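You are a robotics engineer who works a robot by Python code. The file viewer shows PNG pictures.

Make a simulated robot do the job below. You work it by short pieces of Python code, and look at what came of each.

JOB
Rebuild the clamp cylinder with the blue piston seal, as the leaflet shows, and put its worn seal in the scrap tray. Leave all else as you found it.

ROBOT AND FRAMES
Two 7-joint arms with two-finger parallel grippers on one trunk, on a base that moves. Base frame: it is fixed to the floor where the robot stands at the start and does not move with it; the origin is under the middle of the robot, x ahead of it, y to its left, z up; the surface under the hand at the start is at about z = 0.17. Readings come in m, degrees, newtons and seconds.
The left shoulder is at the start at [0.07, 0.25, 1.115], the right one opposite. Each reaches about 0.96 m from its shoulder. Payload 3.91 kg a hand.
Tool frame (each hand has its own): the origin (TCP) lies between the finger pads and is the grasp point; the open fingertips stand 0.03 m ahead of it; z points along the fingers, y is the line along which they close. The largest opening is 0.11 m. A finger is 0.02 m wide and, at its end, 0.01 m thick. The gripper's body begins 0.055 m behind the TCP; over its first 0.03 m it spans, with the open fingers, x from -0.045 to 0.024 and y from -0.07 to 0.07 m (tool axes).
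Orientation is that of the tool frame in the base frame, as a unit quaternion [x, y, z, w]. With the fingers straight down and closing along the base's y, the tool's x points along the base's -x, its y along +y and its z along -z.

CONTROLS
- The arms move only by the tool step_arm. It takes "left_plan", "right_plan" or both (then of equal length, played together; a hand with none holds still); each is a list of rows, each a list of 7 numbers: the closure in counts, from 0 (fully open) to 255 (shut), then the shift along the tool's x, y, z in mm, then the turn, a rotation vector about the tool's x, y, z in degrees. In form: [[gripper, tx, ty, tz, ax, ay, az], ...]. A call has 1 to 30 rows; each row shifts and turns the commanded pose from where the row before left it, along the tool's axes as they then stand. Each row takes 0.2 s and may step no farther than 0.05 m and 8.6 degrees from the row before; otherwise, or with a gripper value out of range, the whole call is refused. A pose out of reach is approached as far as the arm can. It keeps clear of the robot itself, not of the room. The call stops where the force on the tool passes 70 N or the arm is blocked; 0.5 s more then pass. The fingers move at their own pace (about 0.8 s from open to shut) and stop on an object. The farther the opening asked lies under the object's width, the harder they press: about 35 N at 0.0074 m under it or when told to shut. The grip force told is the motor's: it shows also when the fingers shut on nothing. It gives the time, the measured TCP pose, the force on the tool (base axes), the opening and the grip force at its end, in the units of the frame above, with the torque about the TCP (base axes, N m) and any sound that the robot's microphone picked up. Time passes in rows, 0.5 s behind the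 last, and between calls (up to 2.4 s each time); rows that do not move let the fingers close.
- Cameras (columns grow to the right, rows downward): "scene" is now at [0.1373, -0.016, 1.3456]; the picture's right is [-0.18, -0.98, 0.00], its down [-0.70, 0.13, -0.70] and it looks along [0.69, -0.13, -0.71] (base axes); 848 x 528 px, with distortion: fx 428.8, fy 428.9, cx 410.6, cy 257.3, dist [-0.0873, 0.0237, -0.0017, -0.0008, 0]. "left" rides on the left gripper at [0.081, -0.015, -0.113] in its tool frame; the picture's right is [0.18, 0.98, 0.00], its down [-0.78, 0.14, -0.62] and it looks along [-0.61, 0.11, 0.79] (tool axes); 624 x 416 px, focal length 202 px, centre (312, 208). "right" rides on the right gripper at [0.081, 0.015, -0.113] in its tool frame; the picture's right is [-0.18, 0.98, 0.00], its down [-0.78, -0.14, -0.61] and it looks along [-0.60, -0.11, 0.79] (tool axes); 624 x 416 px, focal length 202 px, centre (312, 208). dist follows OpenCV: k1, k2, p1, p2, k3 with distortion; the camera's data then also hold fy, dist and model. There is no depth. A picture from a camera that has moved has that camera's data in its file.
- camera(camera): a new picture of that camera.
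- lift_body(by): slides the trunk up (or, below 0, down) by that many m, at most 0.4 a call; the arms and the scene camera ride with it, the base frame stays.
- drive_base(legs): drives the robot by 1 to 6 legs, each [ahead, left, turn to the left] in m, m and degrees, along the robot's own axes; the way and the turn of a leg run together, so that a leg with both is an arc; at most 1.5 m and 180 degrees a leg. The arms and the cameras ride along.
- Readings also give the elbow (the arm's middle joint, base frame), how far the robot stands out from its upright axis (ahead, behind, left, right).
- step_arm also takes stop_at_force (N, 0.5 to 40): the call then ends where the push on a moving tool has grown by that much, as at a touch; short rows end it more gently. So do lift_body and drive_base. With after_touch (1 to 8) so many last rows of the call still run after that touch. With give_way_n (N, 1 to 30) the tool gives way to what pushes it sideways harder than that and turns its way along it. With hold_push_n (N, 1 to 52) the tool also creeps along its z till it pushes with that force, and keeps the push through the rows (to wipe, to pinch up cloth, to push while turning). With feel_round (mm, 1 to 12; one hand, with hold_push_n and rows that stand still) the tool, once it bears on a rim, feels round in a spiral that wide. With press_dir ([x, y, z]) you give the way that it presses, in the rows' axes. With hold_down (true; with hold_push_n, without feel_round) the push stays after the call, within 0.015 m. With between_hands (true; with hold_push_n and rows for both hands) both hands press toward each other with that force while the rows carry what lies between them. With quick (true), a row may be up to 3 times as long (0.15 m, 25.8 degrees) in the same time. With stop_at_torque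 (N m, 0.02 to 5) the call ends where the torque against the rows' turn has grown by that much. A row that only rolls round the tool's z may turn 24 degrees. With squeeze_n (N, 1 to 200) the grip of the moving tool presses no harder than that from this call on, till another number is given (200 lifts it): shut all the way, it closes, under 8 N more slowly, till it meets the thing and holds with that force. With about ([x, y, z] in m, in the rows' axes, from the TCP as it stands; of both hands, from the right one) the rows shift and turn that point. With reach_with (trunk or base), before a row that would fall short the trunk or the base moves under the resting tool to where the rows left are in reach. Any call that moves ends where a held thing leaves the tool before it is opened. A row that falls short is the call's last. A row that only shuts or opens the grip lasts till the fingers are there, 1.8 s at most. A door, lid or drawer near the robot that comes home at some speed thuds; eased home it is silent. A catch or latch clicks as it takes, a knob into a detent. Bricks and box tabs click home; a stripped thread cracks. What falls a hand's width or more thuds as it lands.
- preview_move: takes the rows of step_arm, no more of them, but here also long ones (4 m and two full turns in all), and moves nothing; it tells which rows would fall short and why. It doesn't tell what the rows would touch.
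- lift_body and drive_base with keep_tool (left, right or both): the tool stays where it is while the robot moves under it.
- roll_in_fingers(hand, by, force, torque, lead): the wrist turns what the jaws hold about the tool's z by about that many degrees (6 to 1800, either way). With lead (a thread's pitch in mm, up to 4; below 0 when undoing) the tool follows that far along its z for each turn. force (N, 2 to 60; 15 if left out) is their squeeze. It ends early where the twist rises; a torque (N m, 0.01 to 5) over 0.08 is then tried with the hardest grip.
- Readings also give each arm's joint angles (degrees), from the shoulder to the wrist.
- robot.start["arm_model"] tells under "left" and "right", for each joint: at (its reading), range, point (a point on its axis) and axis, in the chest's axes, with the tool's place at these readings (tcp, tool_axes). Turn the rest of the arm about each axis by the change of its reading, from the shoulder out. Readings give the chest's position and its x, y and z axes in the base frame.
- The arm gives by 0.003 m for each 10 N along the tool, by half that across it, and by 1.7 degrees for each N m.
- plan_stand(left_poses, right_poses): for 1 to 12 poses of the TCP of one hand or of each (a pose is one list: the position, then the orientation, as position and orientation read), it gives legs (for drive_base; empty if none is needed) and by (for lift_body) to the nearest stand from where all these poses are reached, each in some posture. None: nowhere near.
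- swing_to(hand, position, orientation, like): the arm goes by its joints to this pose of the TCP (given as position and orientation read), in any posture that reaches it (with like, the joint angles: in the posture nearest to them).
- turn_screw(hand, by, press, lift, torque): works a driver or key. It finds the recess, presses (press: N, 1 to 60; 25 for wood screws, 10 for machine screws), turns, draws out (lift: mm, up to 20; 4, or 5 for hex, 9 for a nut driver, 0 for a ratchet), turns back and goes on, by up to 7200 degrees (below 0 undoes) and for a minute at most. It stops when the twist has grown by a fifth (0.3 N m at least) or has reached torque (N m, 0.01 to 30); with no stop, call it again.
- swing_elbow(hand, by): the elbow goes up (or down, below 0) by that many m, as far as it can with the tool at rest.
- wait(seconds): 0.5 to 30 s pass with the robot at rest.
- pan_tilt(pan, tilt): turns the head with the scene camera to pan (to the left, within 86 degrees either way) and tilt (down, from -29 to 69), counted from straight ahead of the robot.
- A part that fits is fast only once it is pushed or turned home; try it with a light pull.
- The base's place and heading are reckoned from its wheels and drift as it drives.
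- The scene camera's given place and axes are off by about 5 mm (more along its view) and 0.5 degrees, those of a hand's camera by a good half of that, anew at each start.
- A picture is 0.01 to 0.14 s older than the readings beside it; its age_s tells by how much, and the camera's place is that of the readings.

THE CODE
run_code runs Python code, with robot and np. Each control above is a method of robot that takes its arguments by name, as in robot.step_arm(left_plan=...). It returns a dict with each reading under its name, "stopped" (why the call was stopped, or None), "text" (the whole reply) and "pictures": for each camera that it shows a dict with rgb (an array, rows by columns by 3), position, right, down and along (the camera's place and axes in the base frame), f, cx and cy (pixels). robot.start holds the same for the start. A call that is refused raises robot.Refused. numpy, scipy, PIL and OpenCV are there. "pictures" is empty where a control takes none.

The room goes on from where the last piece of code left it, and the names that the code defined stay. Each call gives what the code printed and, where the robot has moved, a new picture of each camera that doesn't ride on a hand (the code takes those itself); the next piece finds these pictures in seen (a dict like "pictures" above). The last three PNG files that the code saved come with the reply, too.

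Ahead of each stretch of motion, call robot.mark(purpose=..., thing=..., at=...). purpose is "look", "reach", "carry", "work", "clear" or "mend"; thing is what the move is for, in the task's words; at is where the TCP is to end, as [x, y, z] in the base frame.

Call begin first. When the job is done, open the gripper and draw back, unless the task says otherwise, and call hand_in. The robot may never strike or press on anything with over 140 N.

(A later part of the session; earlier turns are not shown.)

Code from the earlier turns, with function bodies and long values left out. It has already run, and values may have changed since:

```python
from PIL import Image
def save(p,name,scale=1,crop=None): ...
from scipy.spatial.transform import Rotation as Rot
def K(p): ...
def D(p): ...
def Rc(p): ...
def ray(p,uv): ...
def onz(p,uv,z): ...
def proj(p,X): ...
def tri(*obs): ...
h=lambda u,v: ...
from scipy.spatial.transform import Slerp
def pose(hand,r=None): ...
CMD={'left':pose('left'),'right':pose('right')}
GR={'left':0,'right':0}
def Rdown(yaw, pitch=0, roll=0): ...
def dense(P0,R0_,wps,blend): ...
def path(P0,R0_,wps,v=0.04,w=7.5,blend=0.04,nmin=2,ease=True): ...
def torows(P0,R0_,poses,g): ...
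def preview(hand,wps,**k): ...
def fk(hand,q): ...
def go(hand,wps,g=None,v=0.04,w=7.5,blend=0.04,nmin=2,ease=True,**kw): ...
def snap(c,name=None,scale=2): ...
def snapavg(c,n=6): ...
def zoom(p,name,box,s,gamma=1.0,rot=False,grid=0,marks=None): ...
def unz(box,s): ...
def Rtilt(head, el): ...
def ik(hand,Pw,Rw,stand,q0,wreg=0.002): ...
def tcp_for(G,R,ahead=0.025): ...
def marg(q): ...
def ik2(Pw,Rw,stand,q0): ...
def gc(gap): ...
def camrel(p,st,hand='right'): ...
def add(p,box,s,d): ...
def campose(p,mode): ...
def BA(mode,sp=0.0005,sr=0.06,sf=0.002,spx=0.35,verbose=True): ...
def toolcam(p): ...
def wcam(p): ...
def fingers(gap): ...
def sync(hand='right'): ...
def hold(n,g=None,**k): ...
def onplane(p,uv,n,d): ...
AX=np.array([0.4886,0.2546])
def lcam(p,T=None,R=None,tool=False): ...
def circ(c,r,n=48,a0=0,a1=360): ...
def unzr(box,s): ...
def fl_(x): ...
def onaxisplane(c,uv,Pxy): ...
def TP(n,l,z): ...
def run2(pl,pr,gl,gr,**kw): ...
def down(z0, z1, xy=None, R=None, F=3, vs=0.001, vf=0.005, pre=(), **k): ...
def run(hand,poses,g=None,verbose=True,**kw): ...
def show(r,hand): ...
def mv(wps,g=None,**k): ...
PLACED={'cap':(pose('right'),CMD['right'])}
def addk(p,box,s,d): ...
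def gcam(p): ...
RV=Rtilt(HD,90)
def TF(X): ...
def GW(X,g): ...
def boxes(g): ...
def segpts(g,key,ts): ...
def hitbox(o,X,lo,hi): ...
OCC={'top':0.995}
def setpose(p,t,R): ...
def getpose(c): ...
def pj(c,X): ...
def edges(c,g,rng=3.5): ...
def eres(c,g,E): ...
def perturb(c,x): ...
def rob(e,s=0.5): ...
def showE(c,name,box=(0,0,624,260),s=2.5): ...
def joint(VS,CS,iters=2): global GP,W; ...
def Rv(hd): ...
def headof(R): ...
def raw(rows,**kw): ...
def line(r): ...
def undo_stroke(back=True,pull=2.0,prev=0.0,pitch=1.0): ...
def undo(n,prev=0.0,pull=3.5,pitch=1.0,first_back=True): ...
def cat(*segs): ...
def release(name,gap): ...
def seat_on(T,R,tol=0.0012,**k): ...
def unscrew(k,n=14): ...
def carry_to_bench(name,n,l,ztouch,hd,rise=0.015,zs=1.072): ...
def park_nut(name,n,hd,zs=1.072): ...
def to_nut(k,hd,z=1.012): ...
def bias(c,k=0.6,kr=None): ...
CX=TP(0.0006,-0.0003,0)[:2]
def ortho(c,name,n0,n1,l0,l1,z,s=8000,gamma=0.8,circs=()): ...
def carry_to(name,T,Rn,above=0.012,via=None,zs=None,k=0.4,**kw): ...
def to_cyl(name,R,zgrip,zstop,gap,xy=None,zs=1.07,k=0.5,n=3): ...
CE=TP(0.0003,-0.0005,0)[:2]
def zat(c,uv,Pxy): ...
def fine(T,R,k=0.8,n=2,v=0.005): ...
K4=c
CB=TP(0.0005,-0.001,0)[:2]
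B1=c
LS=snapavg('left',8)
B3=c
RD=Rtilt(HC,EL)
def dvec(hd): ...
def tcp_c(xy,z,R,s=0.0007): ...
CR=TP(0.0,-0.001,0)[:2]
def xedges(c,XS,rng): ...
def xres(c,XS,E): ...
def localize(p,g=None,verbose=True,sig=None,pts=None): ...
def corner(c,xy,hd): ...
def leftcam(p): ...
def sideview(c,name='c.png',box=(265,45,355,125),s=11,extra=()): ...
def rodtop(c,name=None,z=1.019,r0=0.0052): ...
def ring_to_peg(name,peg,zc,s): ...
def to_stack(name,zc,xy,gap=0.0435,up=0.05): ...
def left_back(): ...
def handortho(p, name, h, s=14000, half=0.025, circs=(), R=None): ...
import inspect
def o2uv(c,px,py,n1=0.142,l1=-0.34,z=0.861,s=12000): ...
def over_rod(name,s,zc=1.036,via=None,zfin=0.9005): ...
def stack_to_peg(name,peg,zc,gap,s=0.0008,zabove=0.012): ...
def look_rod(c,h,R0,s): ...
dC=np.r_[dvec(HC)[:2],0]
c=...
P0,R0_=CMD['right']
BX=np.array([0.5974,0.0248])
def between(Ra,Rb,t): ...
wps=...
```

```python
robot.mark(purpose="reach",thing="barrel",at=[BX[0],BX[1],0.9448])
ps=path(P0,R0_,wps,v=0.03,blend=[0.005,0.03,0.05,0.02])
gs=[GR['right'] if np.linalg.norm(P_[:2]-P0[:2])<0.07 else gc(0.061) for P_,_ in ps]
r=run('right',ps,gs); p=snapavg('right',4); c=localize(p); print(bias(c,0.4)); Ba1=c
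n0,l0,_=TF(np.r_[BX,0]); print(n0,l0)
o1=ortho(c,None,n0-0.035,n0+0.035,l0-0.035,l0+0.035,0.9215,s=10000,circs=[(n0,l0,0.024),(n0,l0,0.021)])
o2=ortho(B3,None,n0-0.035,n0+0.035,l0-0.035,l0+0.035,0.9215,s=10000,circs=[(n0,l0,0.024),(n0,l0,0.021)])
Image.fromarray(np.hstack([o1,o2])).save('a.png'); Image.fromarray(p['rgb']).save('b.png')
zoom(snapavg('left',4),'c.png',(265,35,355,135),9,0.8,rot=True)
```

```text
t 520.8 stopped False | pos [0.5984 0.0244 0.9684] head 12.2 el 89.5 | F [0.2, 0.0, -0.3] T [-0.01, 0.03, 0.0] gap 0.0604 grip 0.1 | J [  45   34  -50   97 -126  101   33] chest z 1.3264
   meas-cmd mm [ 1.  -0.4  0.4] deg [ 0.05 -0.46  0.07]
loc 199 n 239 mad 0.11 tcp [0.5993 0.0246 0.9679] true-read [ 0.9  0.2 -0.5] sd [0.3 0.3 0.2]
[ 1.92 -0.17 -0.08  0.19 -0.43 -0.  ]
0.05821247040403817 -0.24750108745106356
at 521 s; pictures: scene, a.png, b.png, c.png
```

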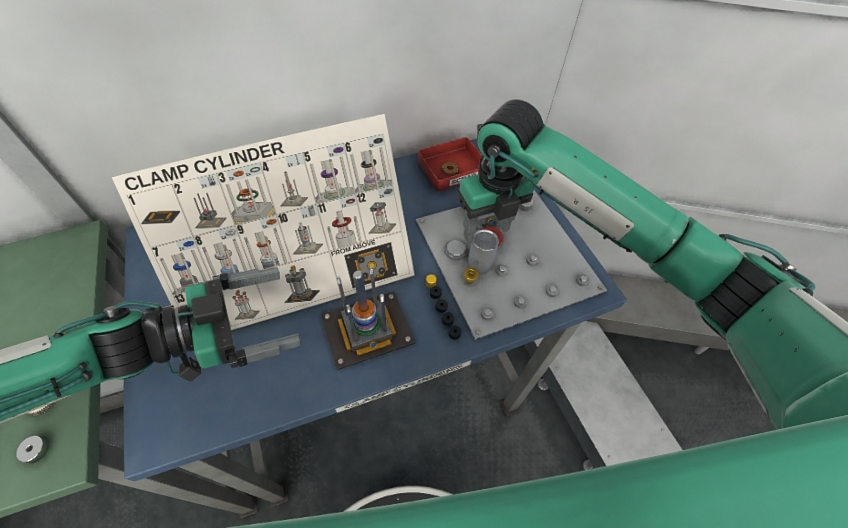

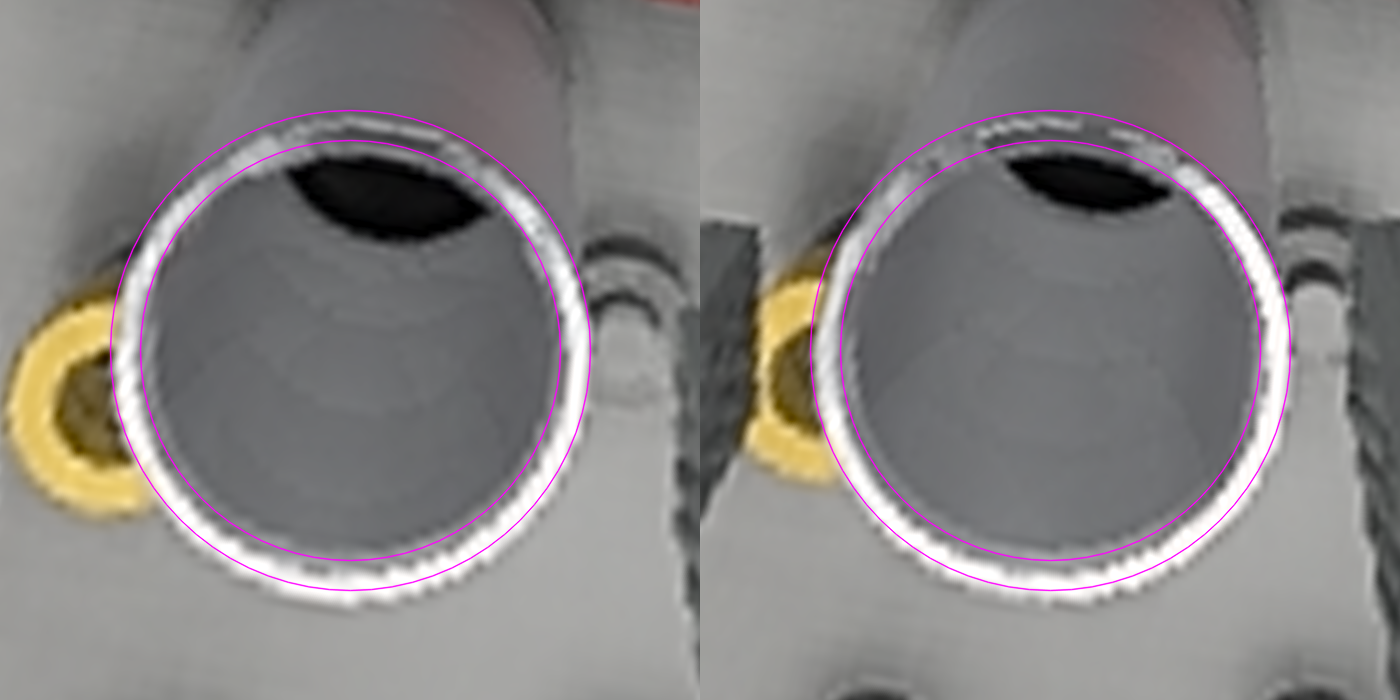

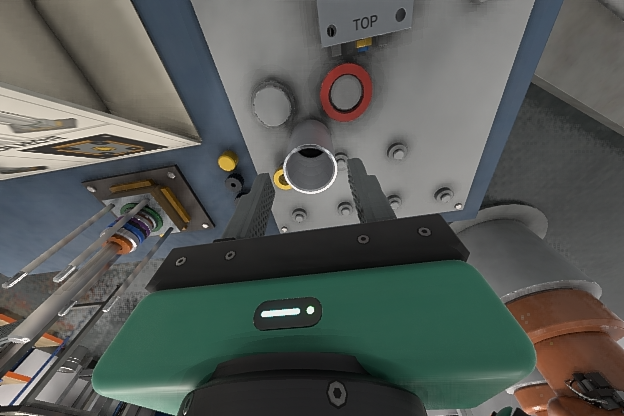

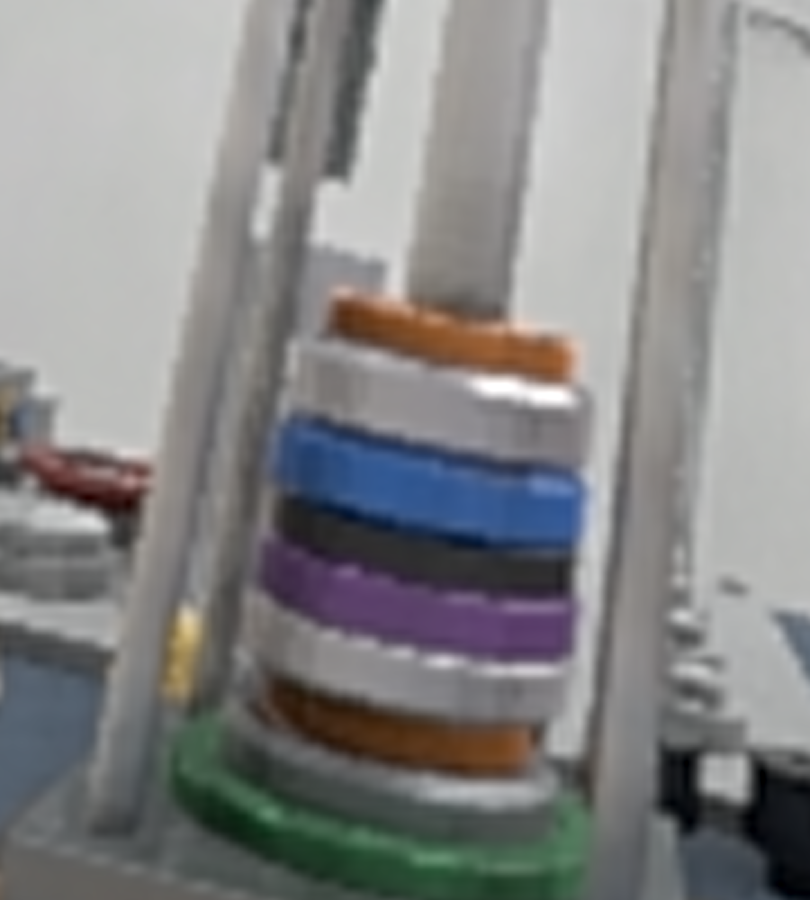

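```python
BT=TP(0.0573,-0.2475,0.9446)
r=mv([(BT+[0,0,0.012],RV),(BT,RV)],v=0.006,blend=0.005,verbose=False)
p=snapavg('right',4); c=localize(p); d=TF(c['tcp'])-TF(BT); print('off n,l,z',np.round(1000*d,1),'tilt',np.round((c['Rt']*RV.inv()).as_rotvec(degrees=True),2))
if np.abs(d).max()>0.0009:
    bias(c,0.85); r=mv([(BT,RV)],v=0.003,verbose=False)
    p=snapavg('right',4); c=localize(p); d=TF(c['tcp'])-TF(BT); print('off n,l,z',np.round(1000*d,1),'tilt',np.round((c['Rt']*RV.inv()).as_rotvec(degrees=True),2))
if np.abs(d).max()<0.0012:
    r=hold(1,g=255,squeeze_n=28); p=snapavg('right',4); c=localize(p); Ba2=c; print('off n,l,z',np.round(1000*(TF(c['tcp'])-TF(BT)),1),'tilt',np.round((c['Rt']*RV.inv()).as_rotvec(degrees=True),2))
n0,l0,_=TF(BT)
ortho(c,'a.png',n0-0.035,n0+0.035,l0-0.035,l0+0.035,0.9215,s=12000,circs=[(n0,l0,0.024),(n0,l0,0.021)])
```

```text
loc 201 n 225 mad 0.09 tcp [0.5967 0.0238 0.947 ] true-read [0.9 0.3 1.1] sd [0.3 0.3 0.1]
off n,l,z [-0.  -0.8  2.4] tilt [ 0.16 -0.24 -0.05]
loc 202 n 223 mad 0.10 tcp [0.5971 0.0249 0.9452] true-read [ 1.  -0.2  0.5] sd [0.3 0.3 0.1]
off n,l,z [0.6 0.1 0.6] tilt [0.23 0.26 0.03]
t 523.7 stopped False | pos [0.5958 0.0253 0.9451] head 12.2 el 89.9 | F [-0.5, -0.2, 0.1] T [0.02, 0.0, 0.0] gap 0.0475 grip 28.2 | J [  43   34  -52   95 -127   99   33] chest z 1.3264
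   meas-cmd mm [-0.7  0.7  0.5] deg [ 0.01 -0.11  0.07]
loc 203 n 226 mad 0.11 tcp [0.5967 0.0251 0.9455] true-read [ 0.9 -0.2  0.4] sd [0.3 0.3 0.1]
off n,l,z [0.3 0.4 0.9] tilt [ 0.14 -0.07  0.01]
at 524 s; pictures: scene, a.png
```

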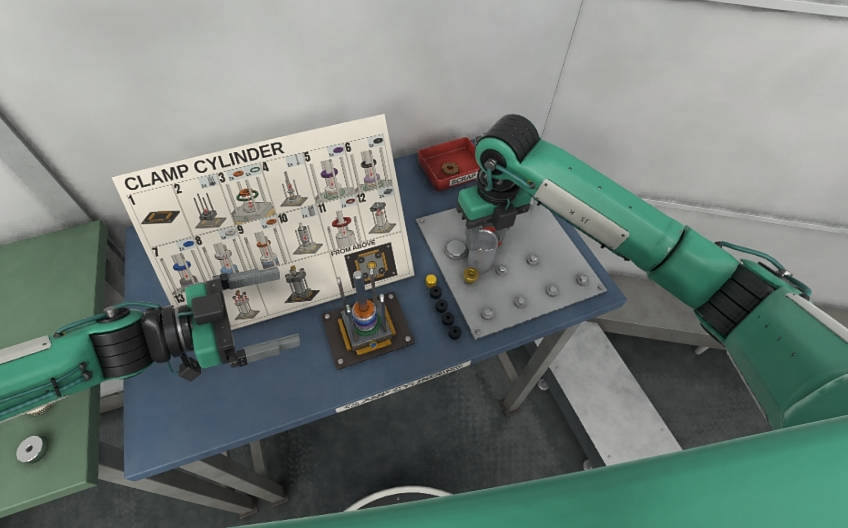

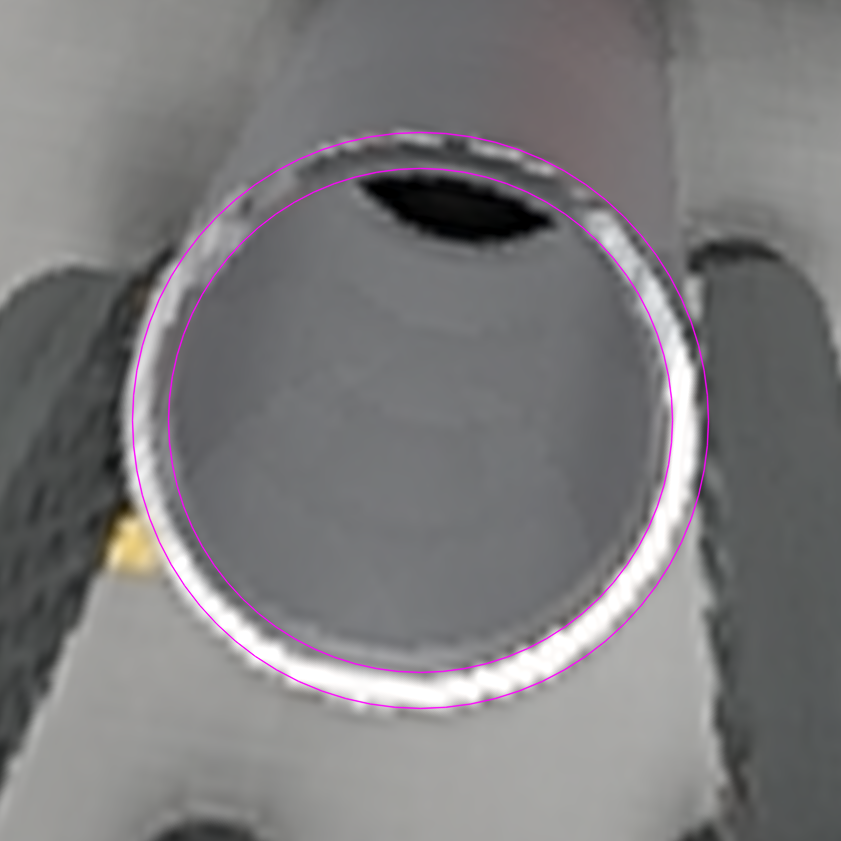

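```python
P0=CMD['right'][0]
wps=[(np.r_[P0[:2],1.07],RV),(TP(0.015,-0.09,1.145),RV),(np.r_[CB,1.145],RV),(np.r_[CB,1.10],RV)]
preview('right',wps,v=0.035,blend=[0.05,0.04,0.012])
print(robot.preview_move(right_plan=torows(*CMD['right'],path(*CMD['right'],wps+[(np.r_[CB,0.97],RV)],v=0.045,blend=[0.05,0.04,0.012,0.01]),255))['text'])
```

```text
15 rows
every row is in reach
every row is in reach
at 524 s; pictures: scene
```

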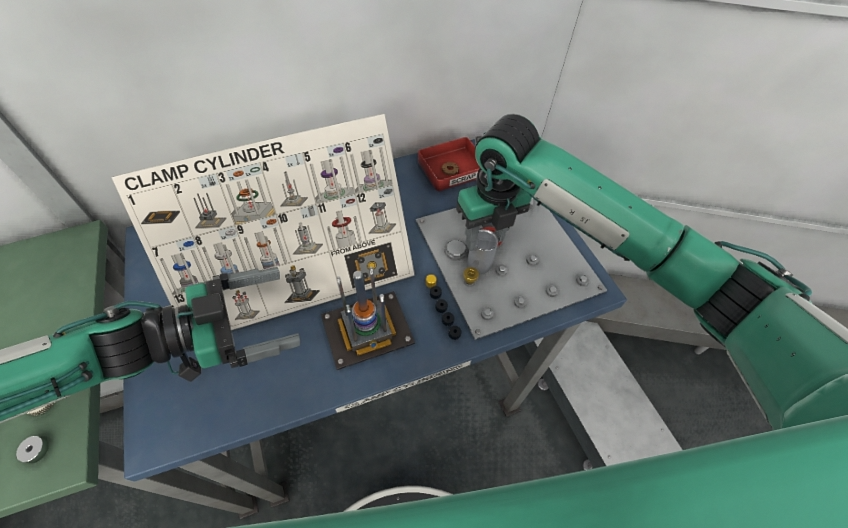

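```python
robot.mark(purpose="carry",thing="barrel",at=[CB[0],CB[1],0.972])
ps=cat((wps[:3]+[(np.r_[CB,1.125],RV)],dict(v=0.035,blend=[0.05,0.04,0.01])),([(np.r_[CB,1.036],RV)],dict(v=0.018)))
r=run('right',ps); p=snapavg('right',4); c=localize(p); print('off n,l,z',np.round(1000*(TF(c['tcp'])-TF(np.r_[CB,1.036])),1),'tilt',np.round((c['Rt']*RV.inv()).as_rotvec(degrees=True),2)); Ba3=c
Image.fromarray(p['rgb']).save('b.png')
pl=snapavg('left',5); cl=leftcam(pl)
zb=c['tcp'][2]-0.101
ex=[circ(np.r_[CB,zb],0.024),circ(np.r_[CB,zb+0.077],0.024),circ(np.r_[CB,0.9155],0.0185)]
zoom(pl,'c.png',(255,40,365,200),6,0.8,rot=True,marks=[pj(cl,e)[0] for e in ex])
zoom(p,'a.png',(262,100,362,220),8,0.8)
```

```text
t 528.4 stopped False | pos [0.4889 0.2552 1.0362] head 12.2 el 90.0 | F [-0.5, 0.5, -1.1] T [0.0, 0.01, 0.01] gap 0.0475 grip 27.6 | J [  74   18  -87  106 -106   92   76] chest z 1.3254
   meas-cmd mm [-0.4  1.5  0.2] deg [-0.11 -0.01  0.07]
loc 204 n 337 mad 0.06 tcp [0.4882 0.2548 1.0357] true-read [-0.7 -0.4 -0.5] sd [0.5 0.4 0.3]
off n,l,z [-0.9  1.3 -0.3] tilt [-0.14  0.05  0.04]
left shift [-0.19  0.08]
at 528 s; pictures: scene, b.png, c.png, a.png
```

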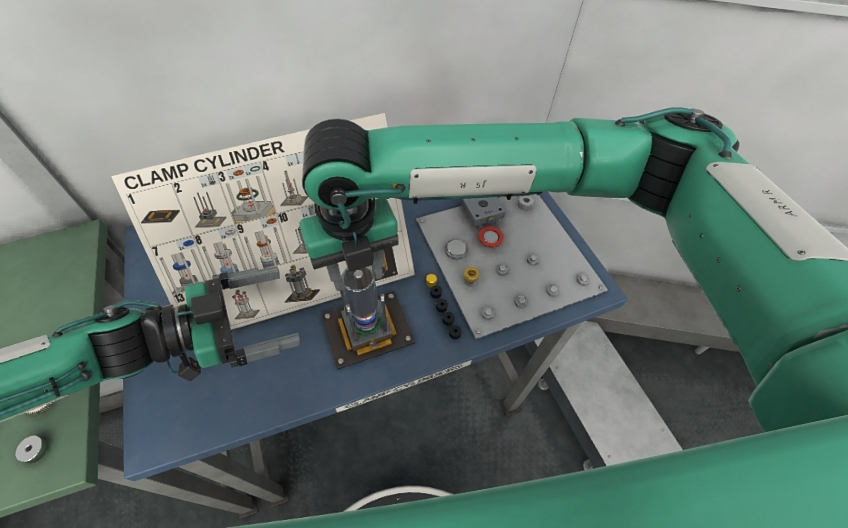

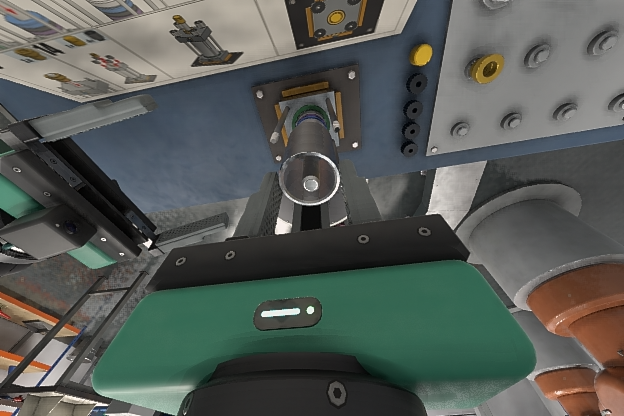

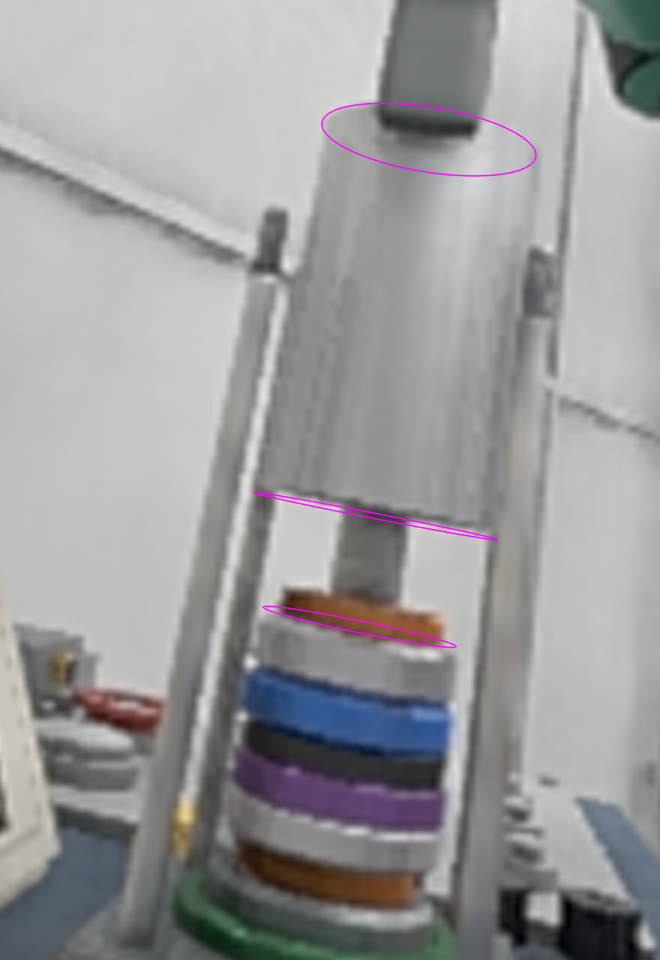

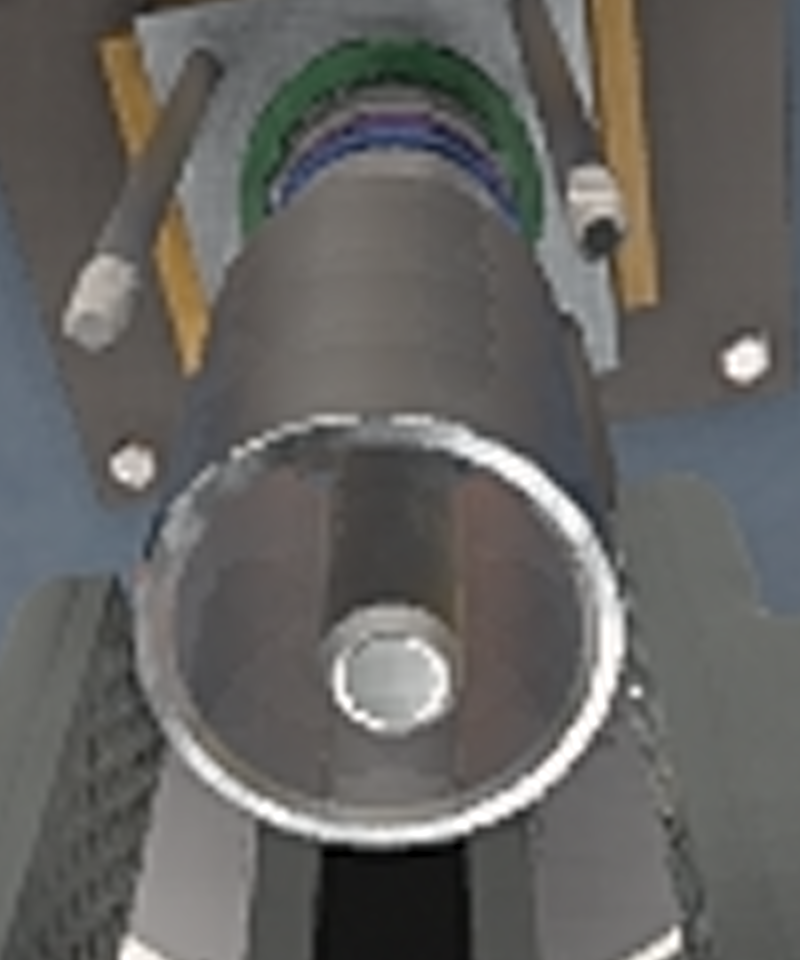

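```python
nb,lb,_=TF(np.r_[CB,0]); print('CB',nb,lb,'CR',TF(np.r_[CR,0]))
o1=ortho(c,None,-0.028,0.028,-0.028,0.028,1.019,s=10000,circs=[(nb,lb,0.0052)])
o2=ortho(c,None,-0.028,0.028,-0.028,0.028,c['tcp'][2]-0.024,s=10000,circs=[(nb,lb,0.024)])
o3=ortho(c,None,-0.028,0.028,-0.028,0.028,0.874,s=10000,circs=[(nb,lb,0.0245)])
o4=ortho(c,None,-0.028,0.028,-0.028,0.028,0.903,s=10000,circs=[(nb,lb,0.0195)])
Image.fromarray(np.vstack([np.hstack([o1[:560,:560],o2[:560,:560]]),np.hstack([o3[:560,:560],o4[:560,:560]])])).save('a.png')
```

```text
CB 0.0004999999999999557 -0.0010000000000000176 CR [-0.    -0.001  0.   ]
at 528 s; pictures: a.png
```

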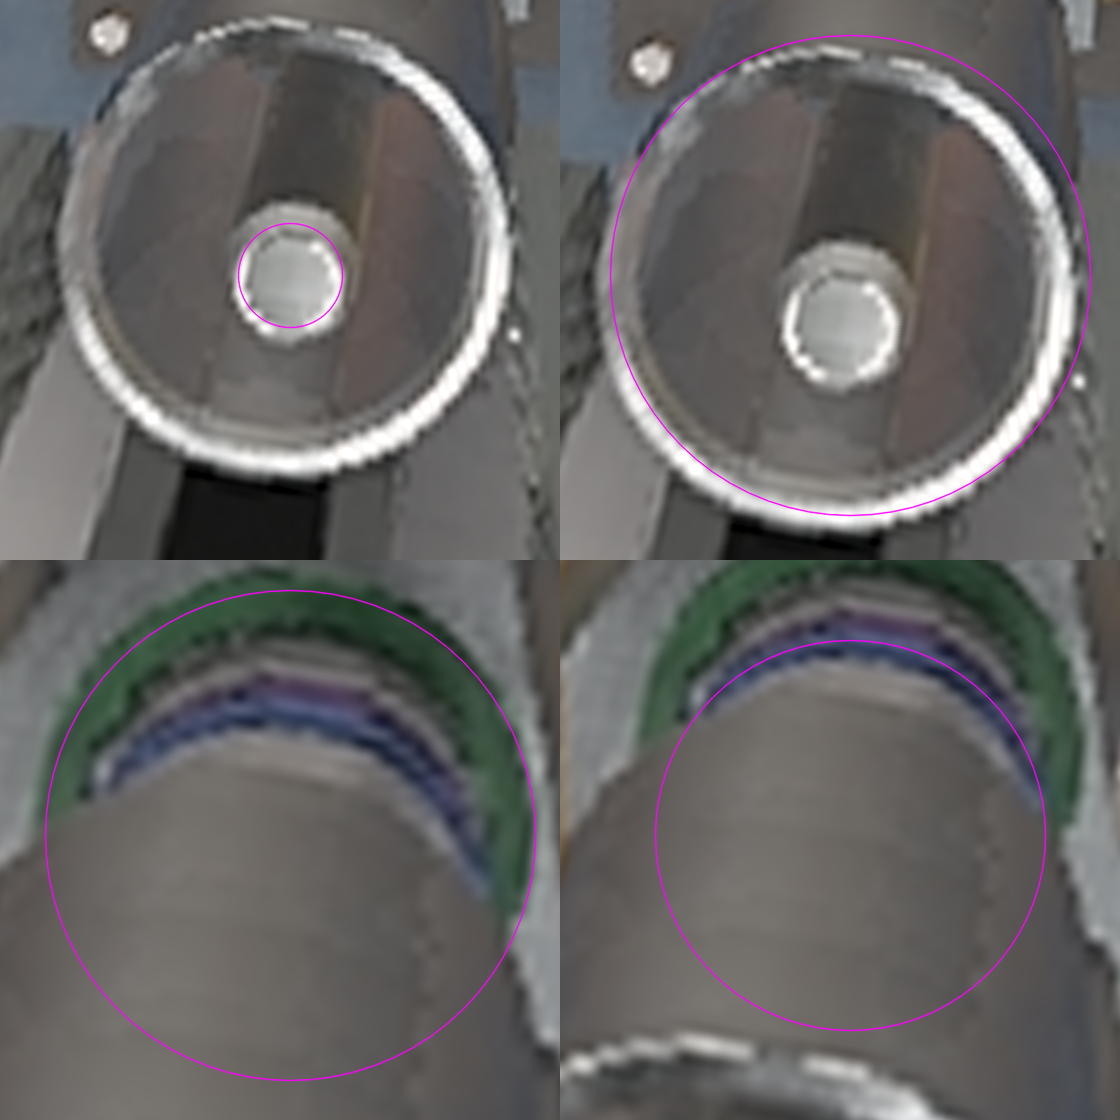

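```python
print(bias(c,0.9))
r=down(1.022,0.992,xy=CB,R=RV,F=4,vs=0.002,vf=0.004,pre=[(np.r_[CB,1.031],RV)])
def offs(c,T,R): print('off n,l,z',np.round(1000*(TF(c['tcp'])-TF(T)),1),'z %.4f'%c['tcp'][2],'tilt',np.round((c['Rt']*R.inv()).as_rotvec(degrees=True),2))
OCC['top']=0.97
p=snapavg('right',4); c=localize(p); offs(c,np.r_[CB,0.992],RV)
pl=snapavg('left',5); cl=leftcam(pl); zb=c['tcp'][2]-0.101
ex=[circ(np.r_[CB,zb],0.024),circ(np.r_[CB,zb+0.077],0.024)]
zoom(pl,'c.png',(255,25,365,165),7,0.8,rot=True,marks=[pj(cl,e)[0] for e in ex])
zoom(p,'a.png',(252,90,372,230),7,0.8)
```

```text
[-1.14  1.05 -0.27 -0.14  0.05  0.04]
t 532.7 stopped False | pos [0.4893 0.2546 0.9921] head 12.2 el 90.0 | F [0.4, -0.3, -0.7] T [-0.02, 0.01, 0.0] gap 0.0475 grip 27.4 | J [  71   18  -90  104 -110   89   74] chest z 1.3254
   meas-cmd mm [0.  0.9 0.1] deg [-0.23 -0.02  0.07]
loc 206 n 295 mad 0.07 tcp [0.4893 0.2549 0.9918] true-read [ 0.   0.3 -0.3] sd [0.4 0.3 0.3]
off n,l,z [ 0.3  1.1 -0.2] z 0.9918 tilt [-0.19  0.02  0.07]
left shift [-0.29  0.22]
at 533 s; pictures: scene, c.png, a.png
```

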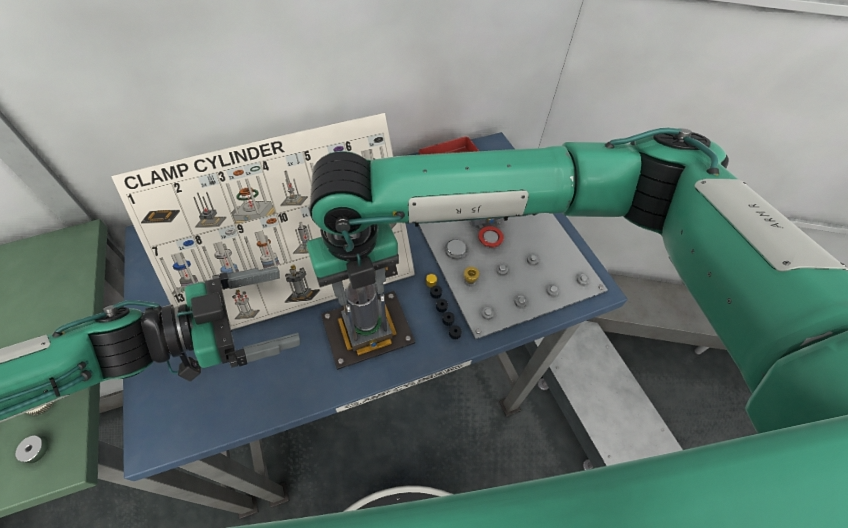

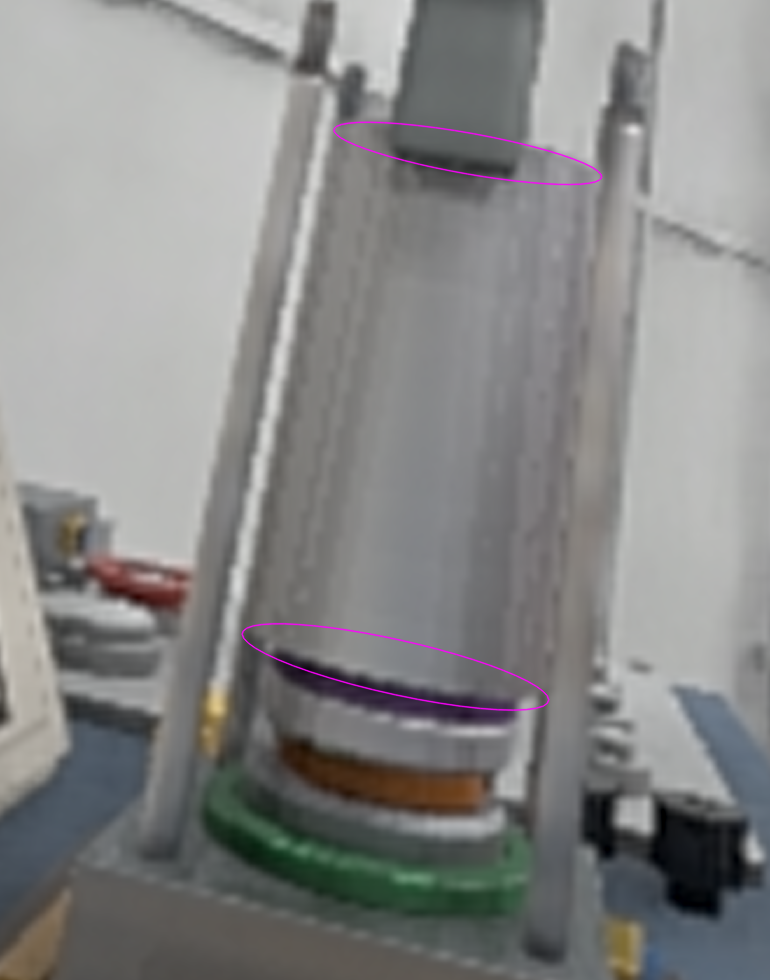

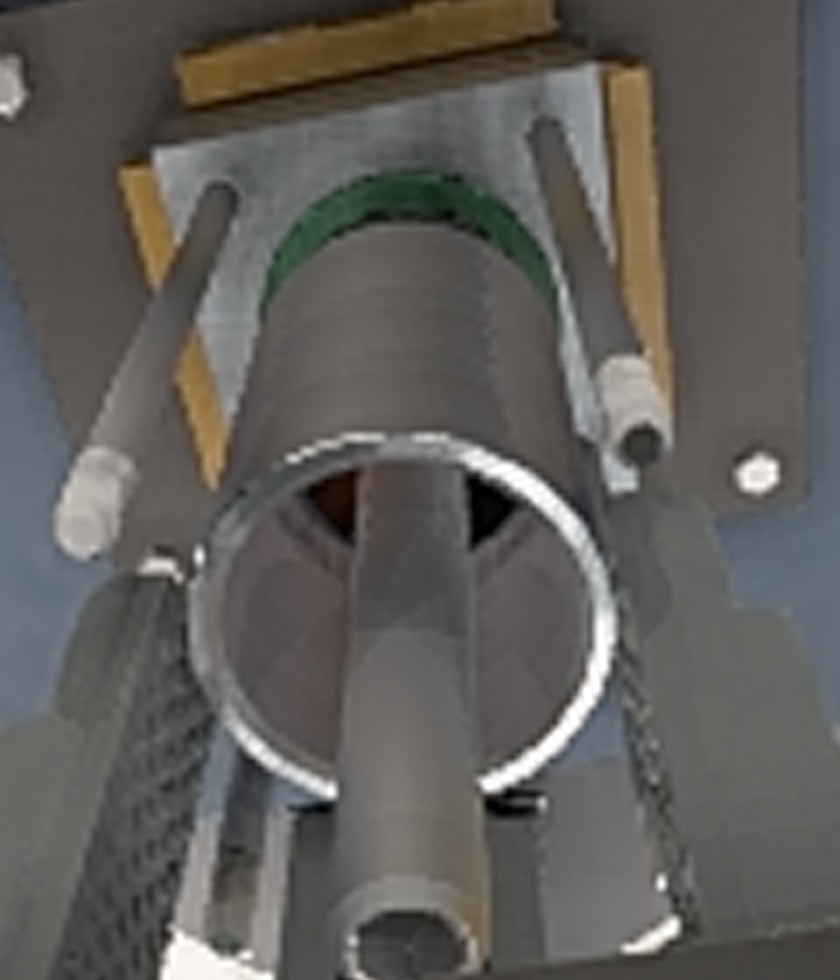

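```python
print(bias(c,0.55))
r=down(0.986,0.968,xy=CB,R=RV,F=6,vs=0.0012,vf=0.003)
p=snapavg('right',4); c=localize(p); offs(c,np.r_[CB,0.972],RV)
pl=snapavg('left',5); cl=leftcam(pl)
o1=zoom(pl,'c.png',(265,25,365,165),6,0.8,rot=True)
o2=zoom(LS,'c.png',(265,25,365,165),6,0.8,rot=True)
Image.fromarray(np.hstack([o1,o2])).save('c.png')
o1=zoom(p,'a.png',(252,70,372,210),5,0.8); o2=zoom(B1,'a.png',(252,70,372,210),5,0.8)
Image.fromarray(np.hstack([o1,o2])).save('a.png')
```

```text
[ 0.04  1.13 -0.21 -0.19  0.02  0.07]
t 537.0 stopped True | pos [0.4912 0.2544 0.9714] head 12.2 el 90.0 | F [-0.7, 0.7, -0.1] T [0.02, -0.01, 0.02] gap 0.0475 grip 26.8 | J [  69   18  -91  103 -111   88   74] chest z 1.3254
   >> stopped in row 18 (right hand): the force on the tool changed by as much as was asked; the commanded pose now lies on the row's line, as far along as the tool got
   meas-cmd mm [1.9 0.7 0. ] deg [-0.11 -0.01  0.07]
loc 208 n 285 mad 0.07 tcp [0.49   0.2537 0.9711] true-read [-1.2 -0.7 -0.3] sd [0.4 0.3 0.3]
off n,l,z [ 0.7 -0.2 -0.9] z 0.9711 tilt [-0.13  0.08  0.05]
left shift [-0.51  0.32]
at 537 s; pictures: scene, c.png, a.png
```

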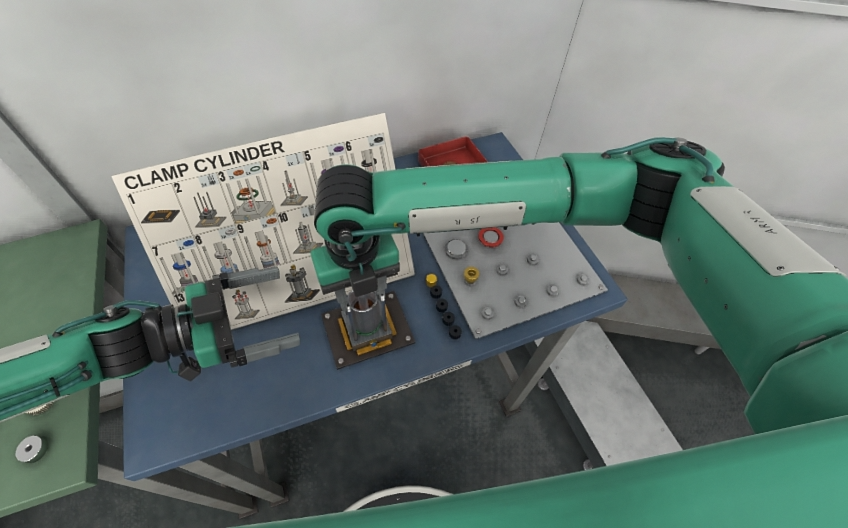

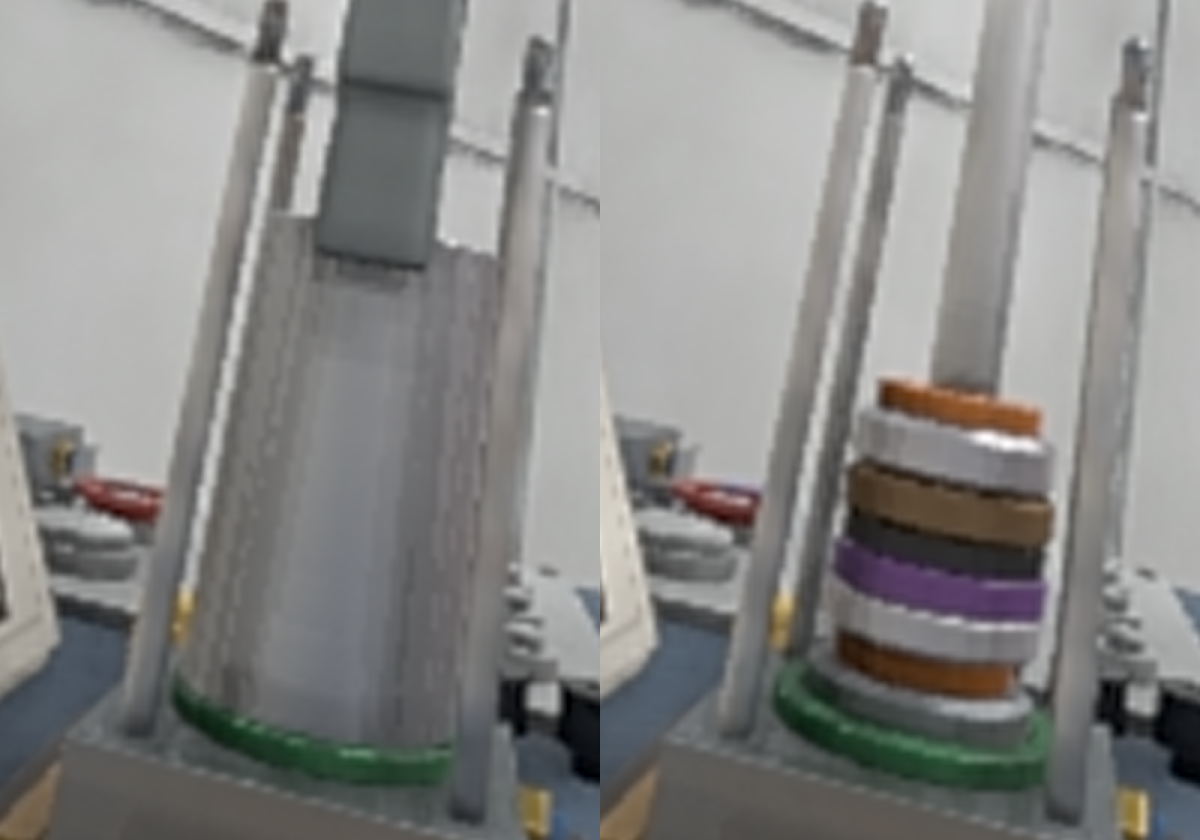

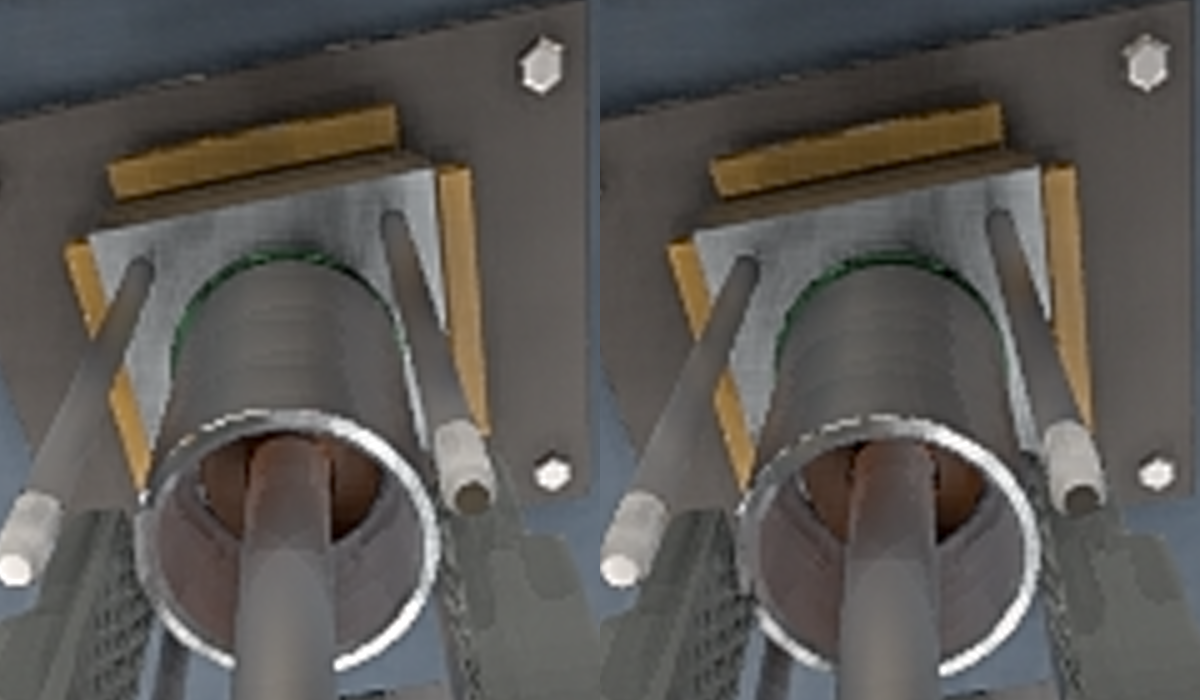

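```python
def leave_cyl(name,nxt,T,R,gap0,gap,above=0.02,zs=1.064,via=(),k=0.4,zgrip=None):
    P0,R0_=CMD['right']
    robot.mark(purpose="clear",thing=name,at=[P0[0],P0[1],zs])
    r=hold(1,g=gc(gap0),verbose=False)
    robot.mark(purpose="reach",thing=nxt,at=list(map(float,T)))
    m=0.62*P0[:2]+0.38*T[:2]
    wps=[(np.r_[P0[:2],zs+0.008],R0_),(np.r_[m,zs],between(R0_,R,0.4))]+list(via)+[(T+[0,0,above+0.04],R),(T+[0,0,above],R)]
    ps=path(P0,R0_,wps,v=0.035,w=8.4,blend=[0.012,0.04]+[0.04]*len(via)+[0.025])
    gs=[gc(gap0) if np.linalg.norm(P_[:2]-P0[:2])<0.03 else gc(gap) for P_,_ in ps]
    r=run('right',ps,gs); p=snapavg('right',4); c=localize(p); print('bias',bias(c,k)); return c
print(bias(c,0.4))
TR=np.array([0.6483,-0.0073,0.888])
c=leave_cyl('barrel','red ring',TR,RV,0.06,0.062)
n0,l0,_=TF(TR); print(n0,l0)
o1=ortho(c,None,n0-0.033,n0+0.033,l0-0.033,l0+0.033,0.861,s=10000,circs=[(n0,l0,0.025),(n0,l0,0.0165)])
o2=ortho(K4,None,n0-0.033,n0+0.033,l0-0.033,l0+0.033,0.861,s=10000,circs=[(n0,l0,0.025),(n0,l0,0.0165)])
Image.fromarray(np.hstack([o1,o2])).save('a.png')
zoom(snapavg('left',4),'c.png',(255,25,365,205),5,0.8,rot=True)
```

```text
[ 0.7  -0.01 -0.33 -0.13  0.08  0.05]
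t 541.8 stopped False | pos [ 0.6494 -0.0078  0.9073] head 12.2 el 89.9 | F [-0.6, 0.0, 0.1] T [0.01, -0.02, 0.01] gap 0.0622 grip 0.1 | J [  66   38  -86   82 -108   76   32] chest z 1.3243
   meas-cmd mm [ 1.1 -0.5 -0.7] deg [-0.22 -0.14  0.07]
loc 210 n 151 mad 0.07 tcp [ 0.6506 -0.0072  0.9063] true-read [ 1.2  0.6 -1. ] sd [0.3 0.3 0.1]
bias [ 2.34  0.15 -1.74 -0.01 -0.07  0.08]
0.10125288128583851 -0.2895575142028193
at 542 s; pictures: scene, a.png, c.png
```

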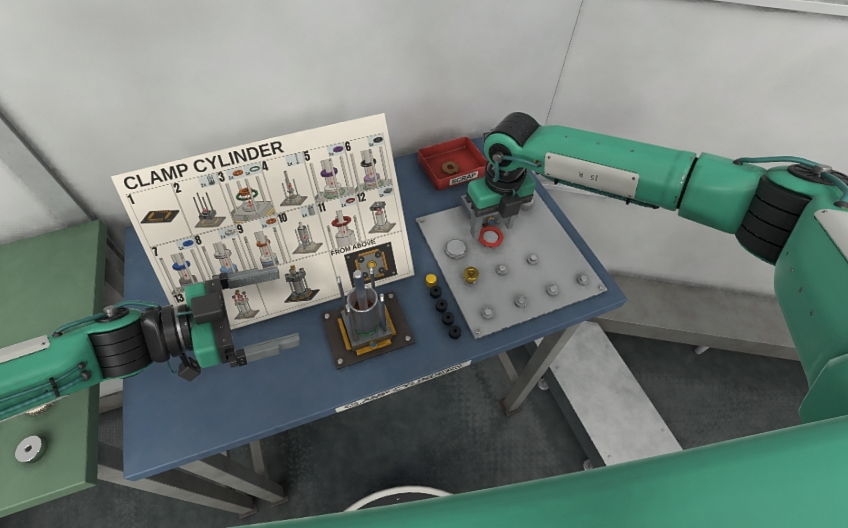

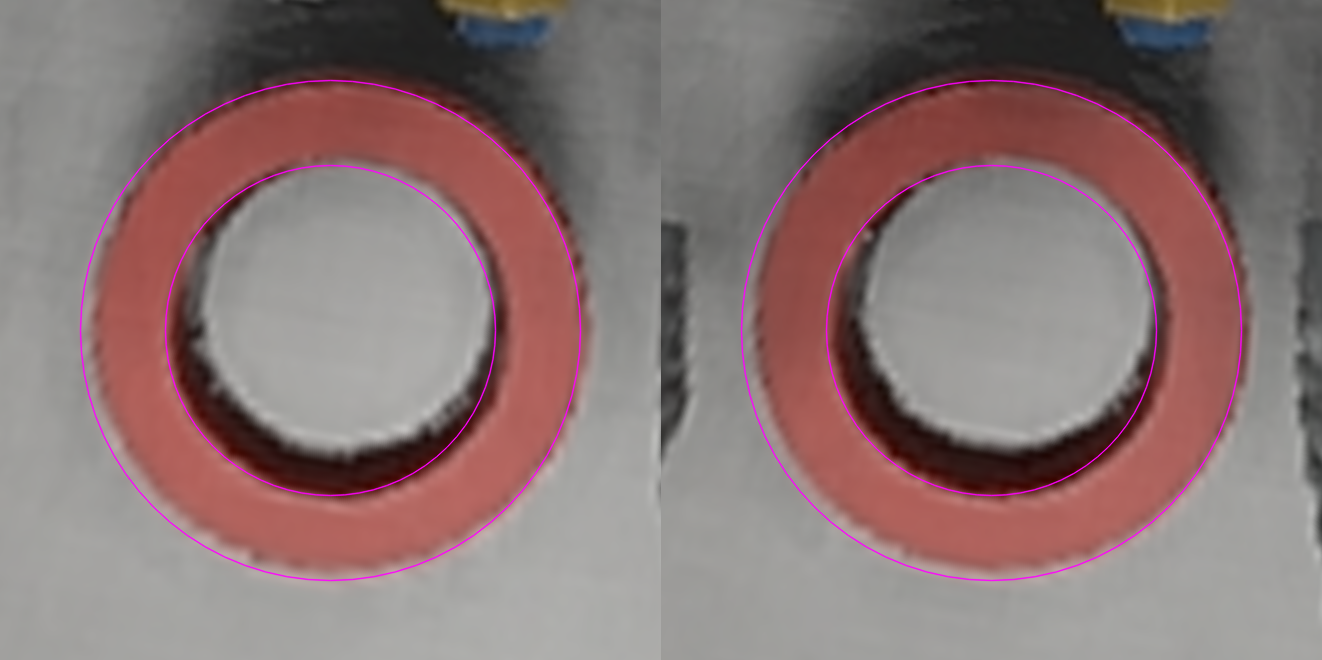

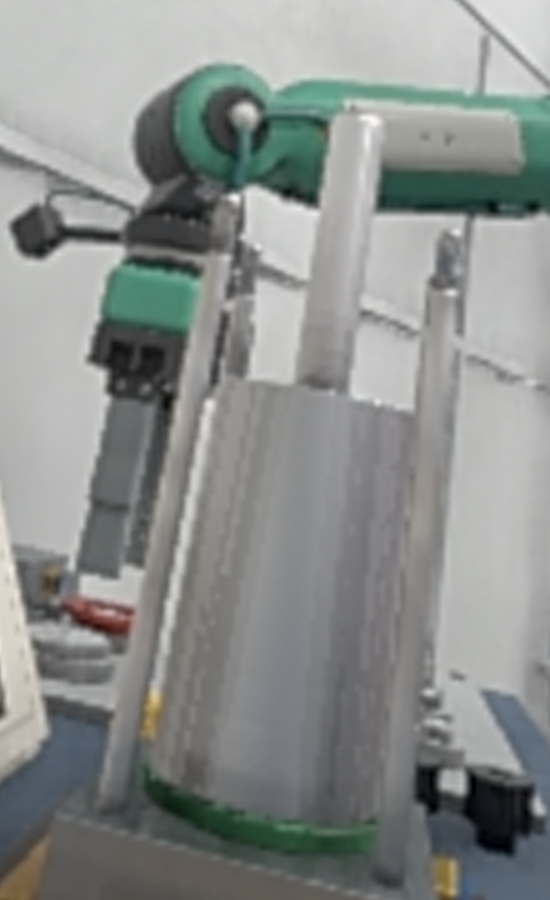

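```python
def settle(T,R,tol=0.0009,v=0.006,pre=0.01,tz=None):
    r=mv([(T+[0,0,pre],R),(T,R)],v=v,blend=0.004,verbose=False)
    p=snapavg('right',4); c=localize(p,verbose=False); offs(c,T,R); d=c['tcp']-T
    if np.linalg.norm(d[:2])>tol or abs(d[2])>(tz or tol):
        bias(c,0.85); r=mv([(T,R)],v=0.003,verbose=False)
        p=snapavg('right',4); c=localize(p,verbose=False); offs(c,T,R)
    return c
TR=TP(n0+0.0001,l0-0.001,0.8876)
c=settle(TR,RV,tol=0.0012,tz=0.0006)
if np.linalg.norm(c['tcp']-TR)<0.0014 and abs(c['tcp'][2]-TR[2])<0.0007:
    r=hold(1,g=255,squeeze_n=10); p=snapavg('right',4); c=localize(p); offs(c,TR,RV); Rr1=c
n0,l0,_=TF(c['tcp'])
ortho(c,'a.png',n0-0.033,n0+0.033,l0-0.033,l0+0.033,0.8607,s=13000,circs=[(n0,l0,0.025),(n0,l0,0.0165)])
```

```text
off n,l,z [ 1.2 -0.2  0.8] z 0.8884 tilt [ 0.01 -0.05  0.09]
off n,l,z [ 1.2  0.7 -0.4] z 0.8872 tilt [-0.03 -0.04  0.11]
at 544 s; pictures: scene, a.png
```

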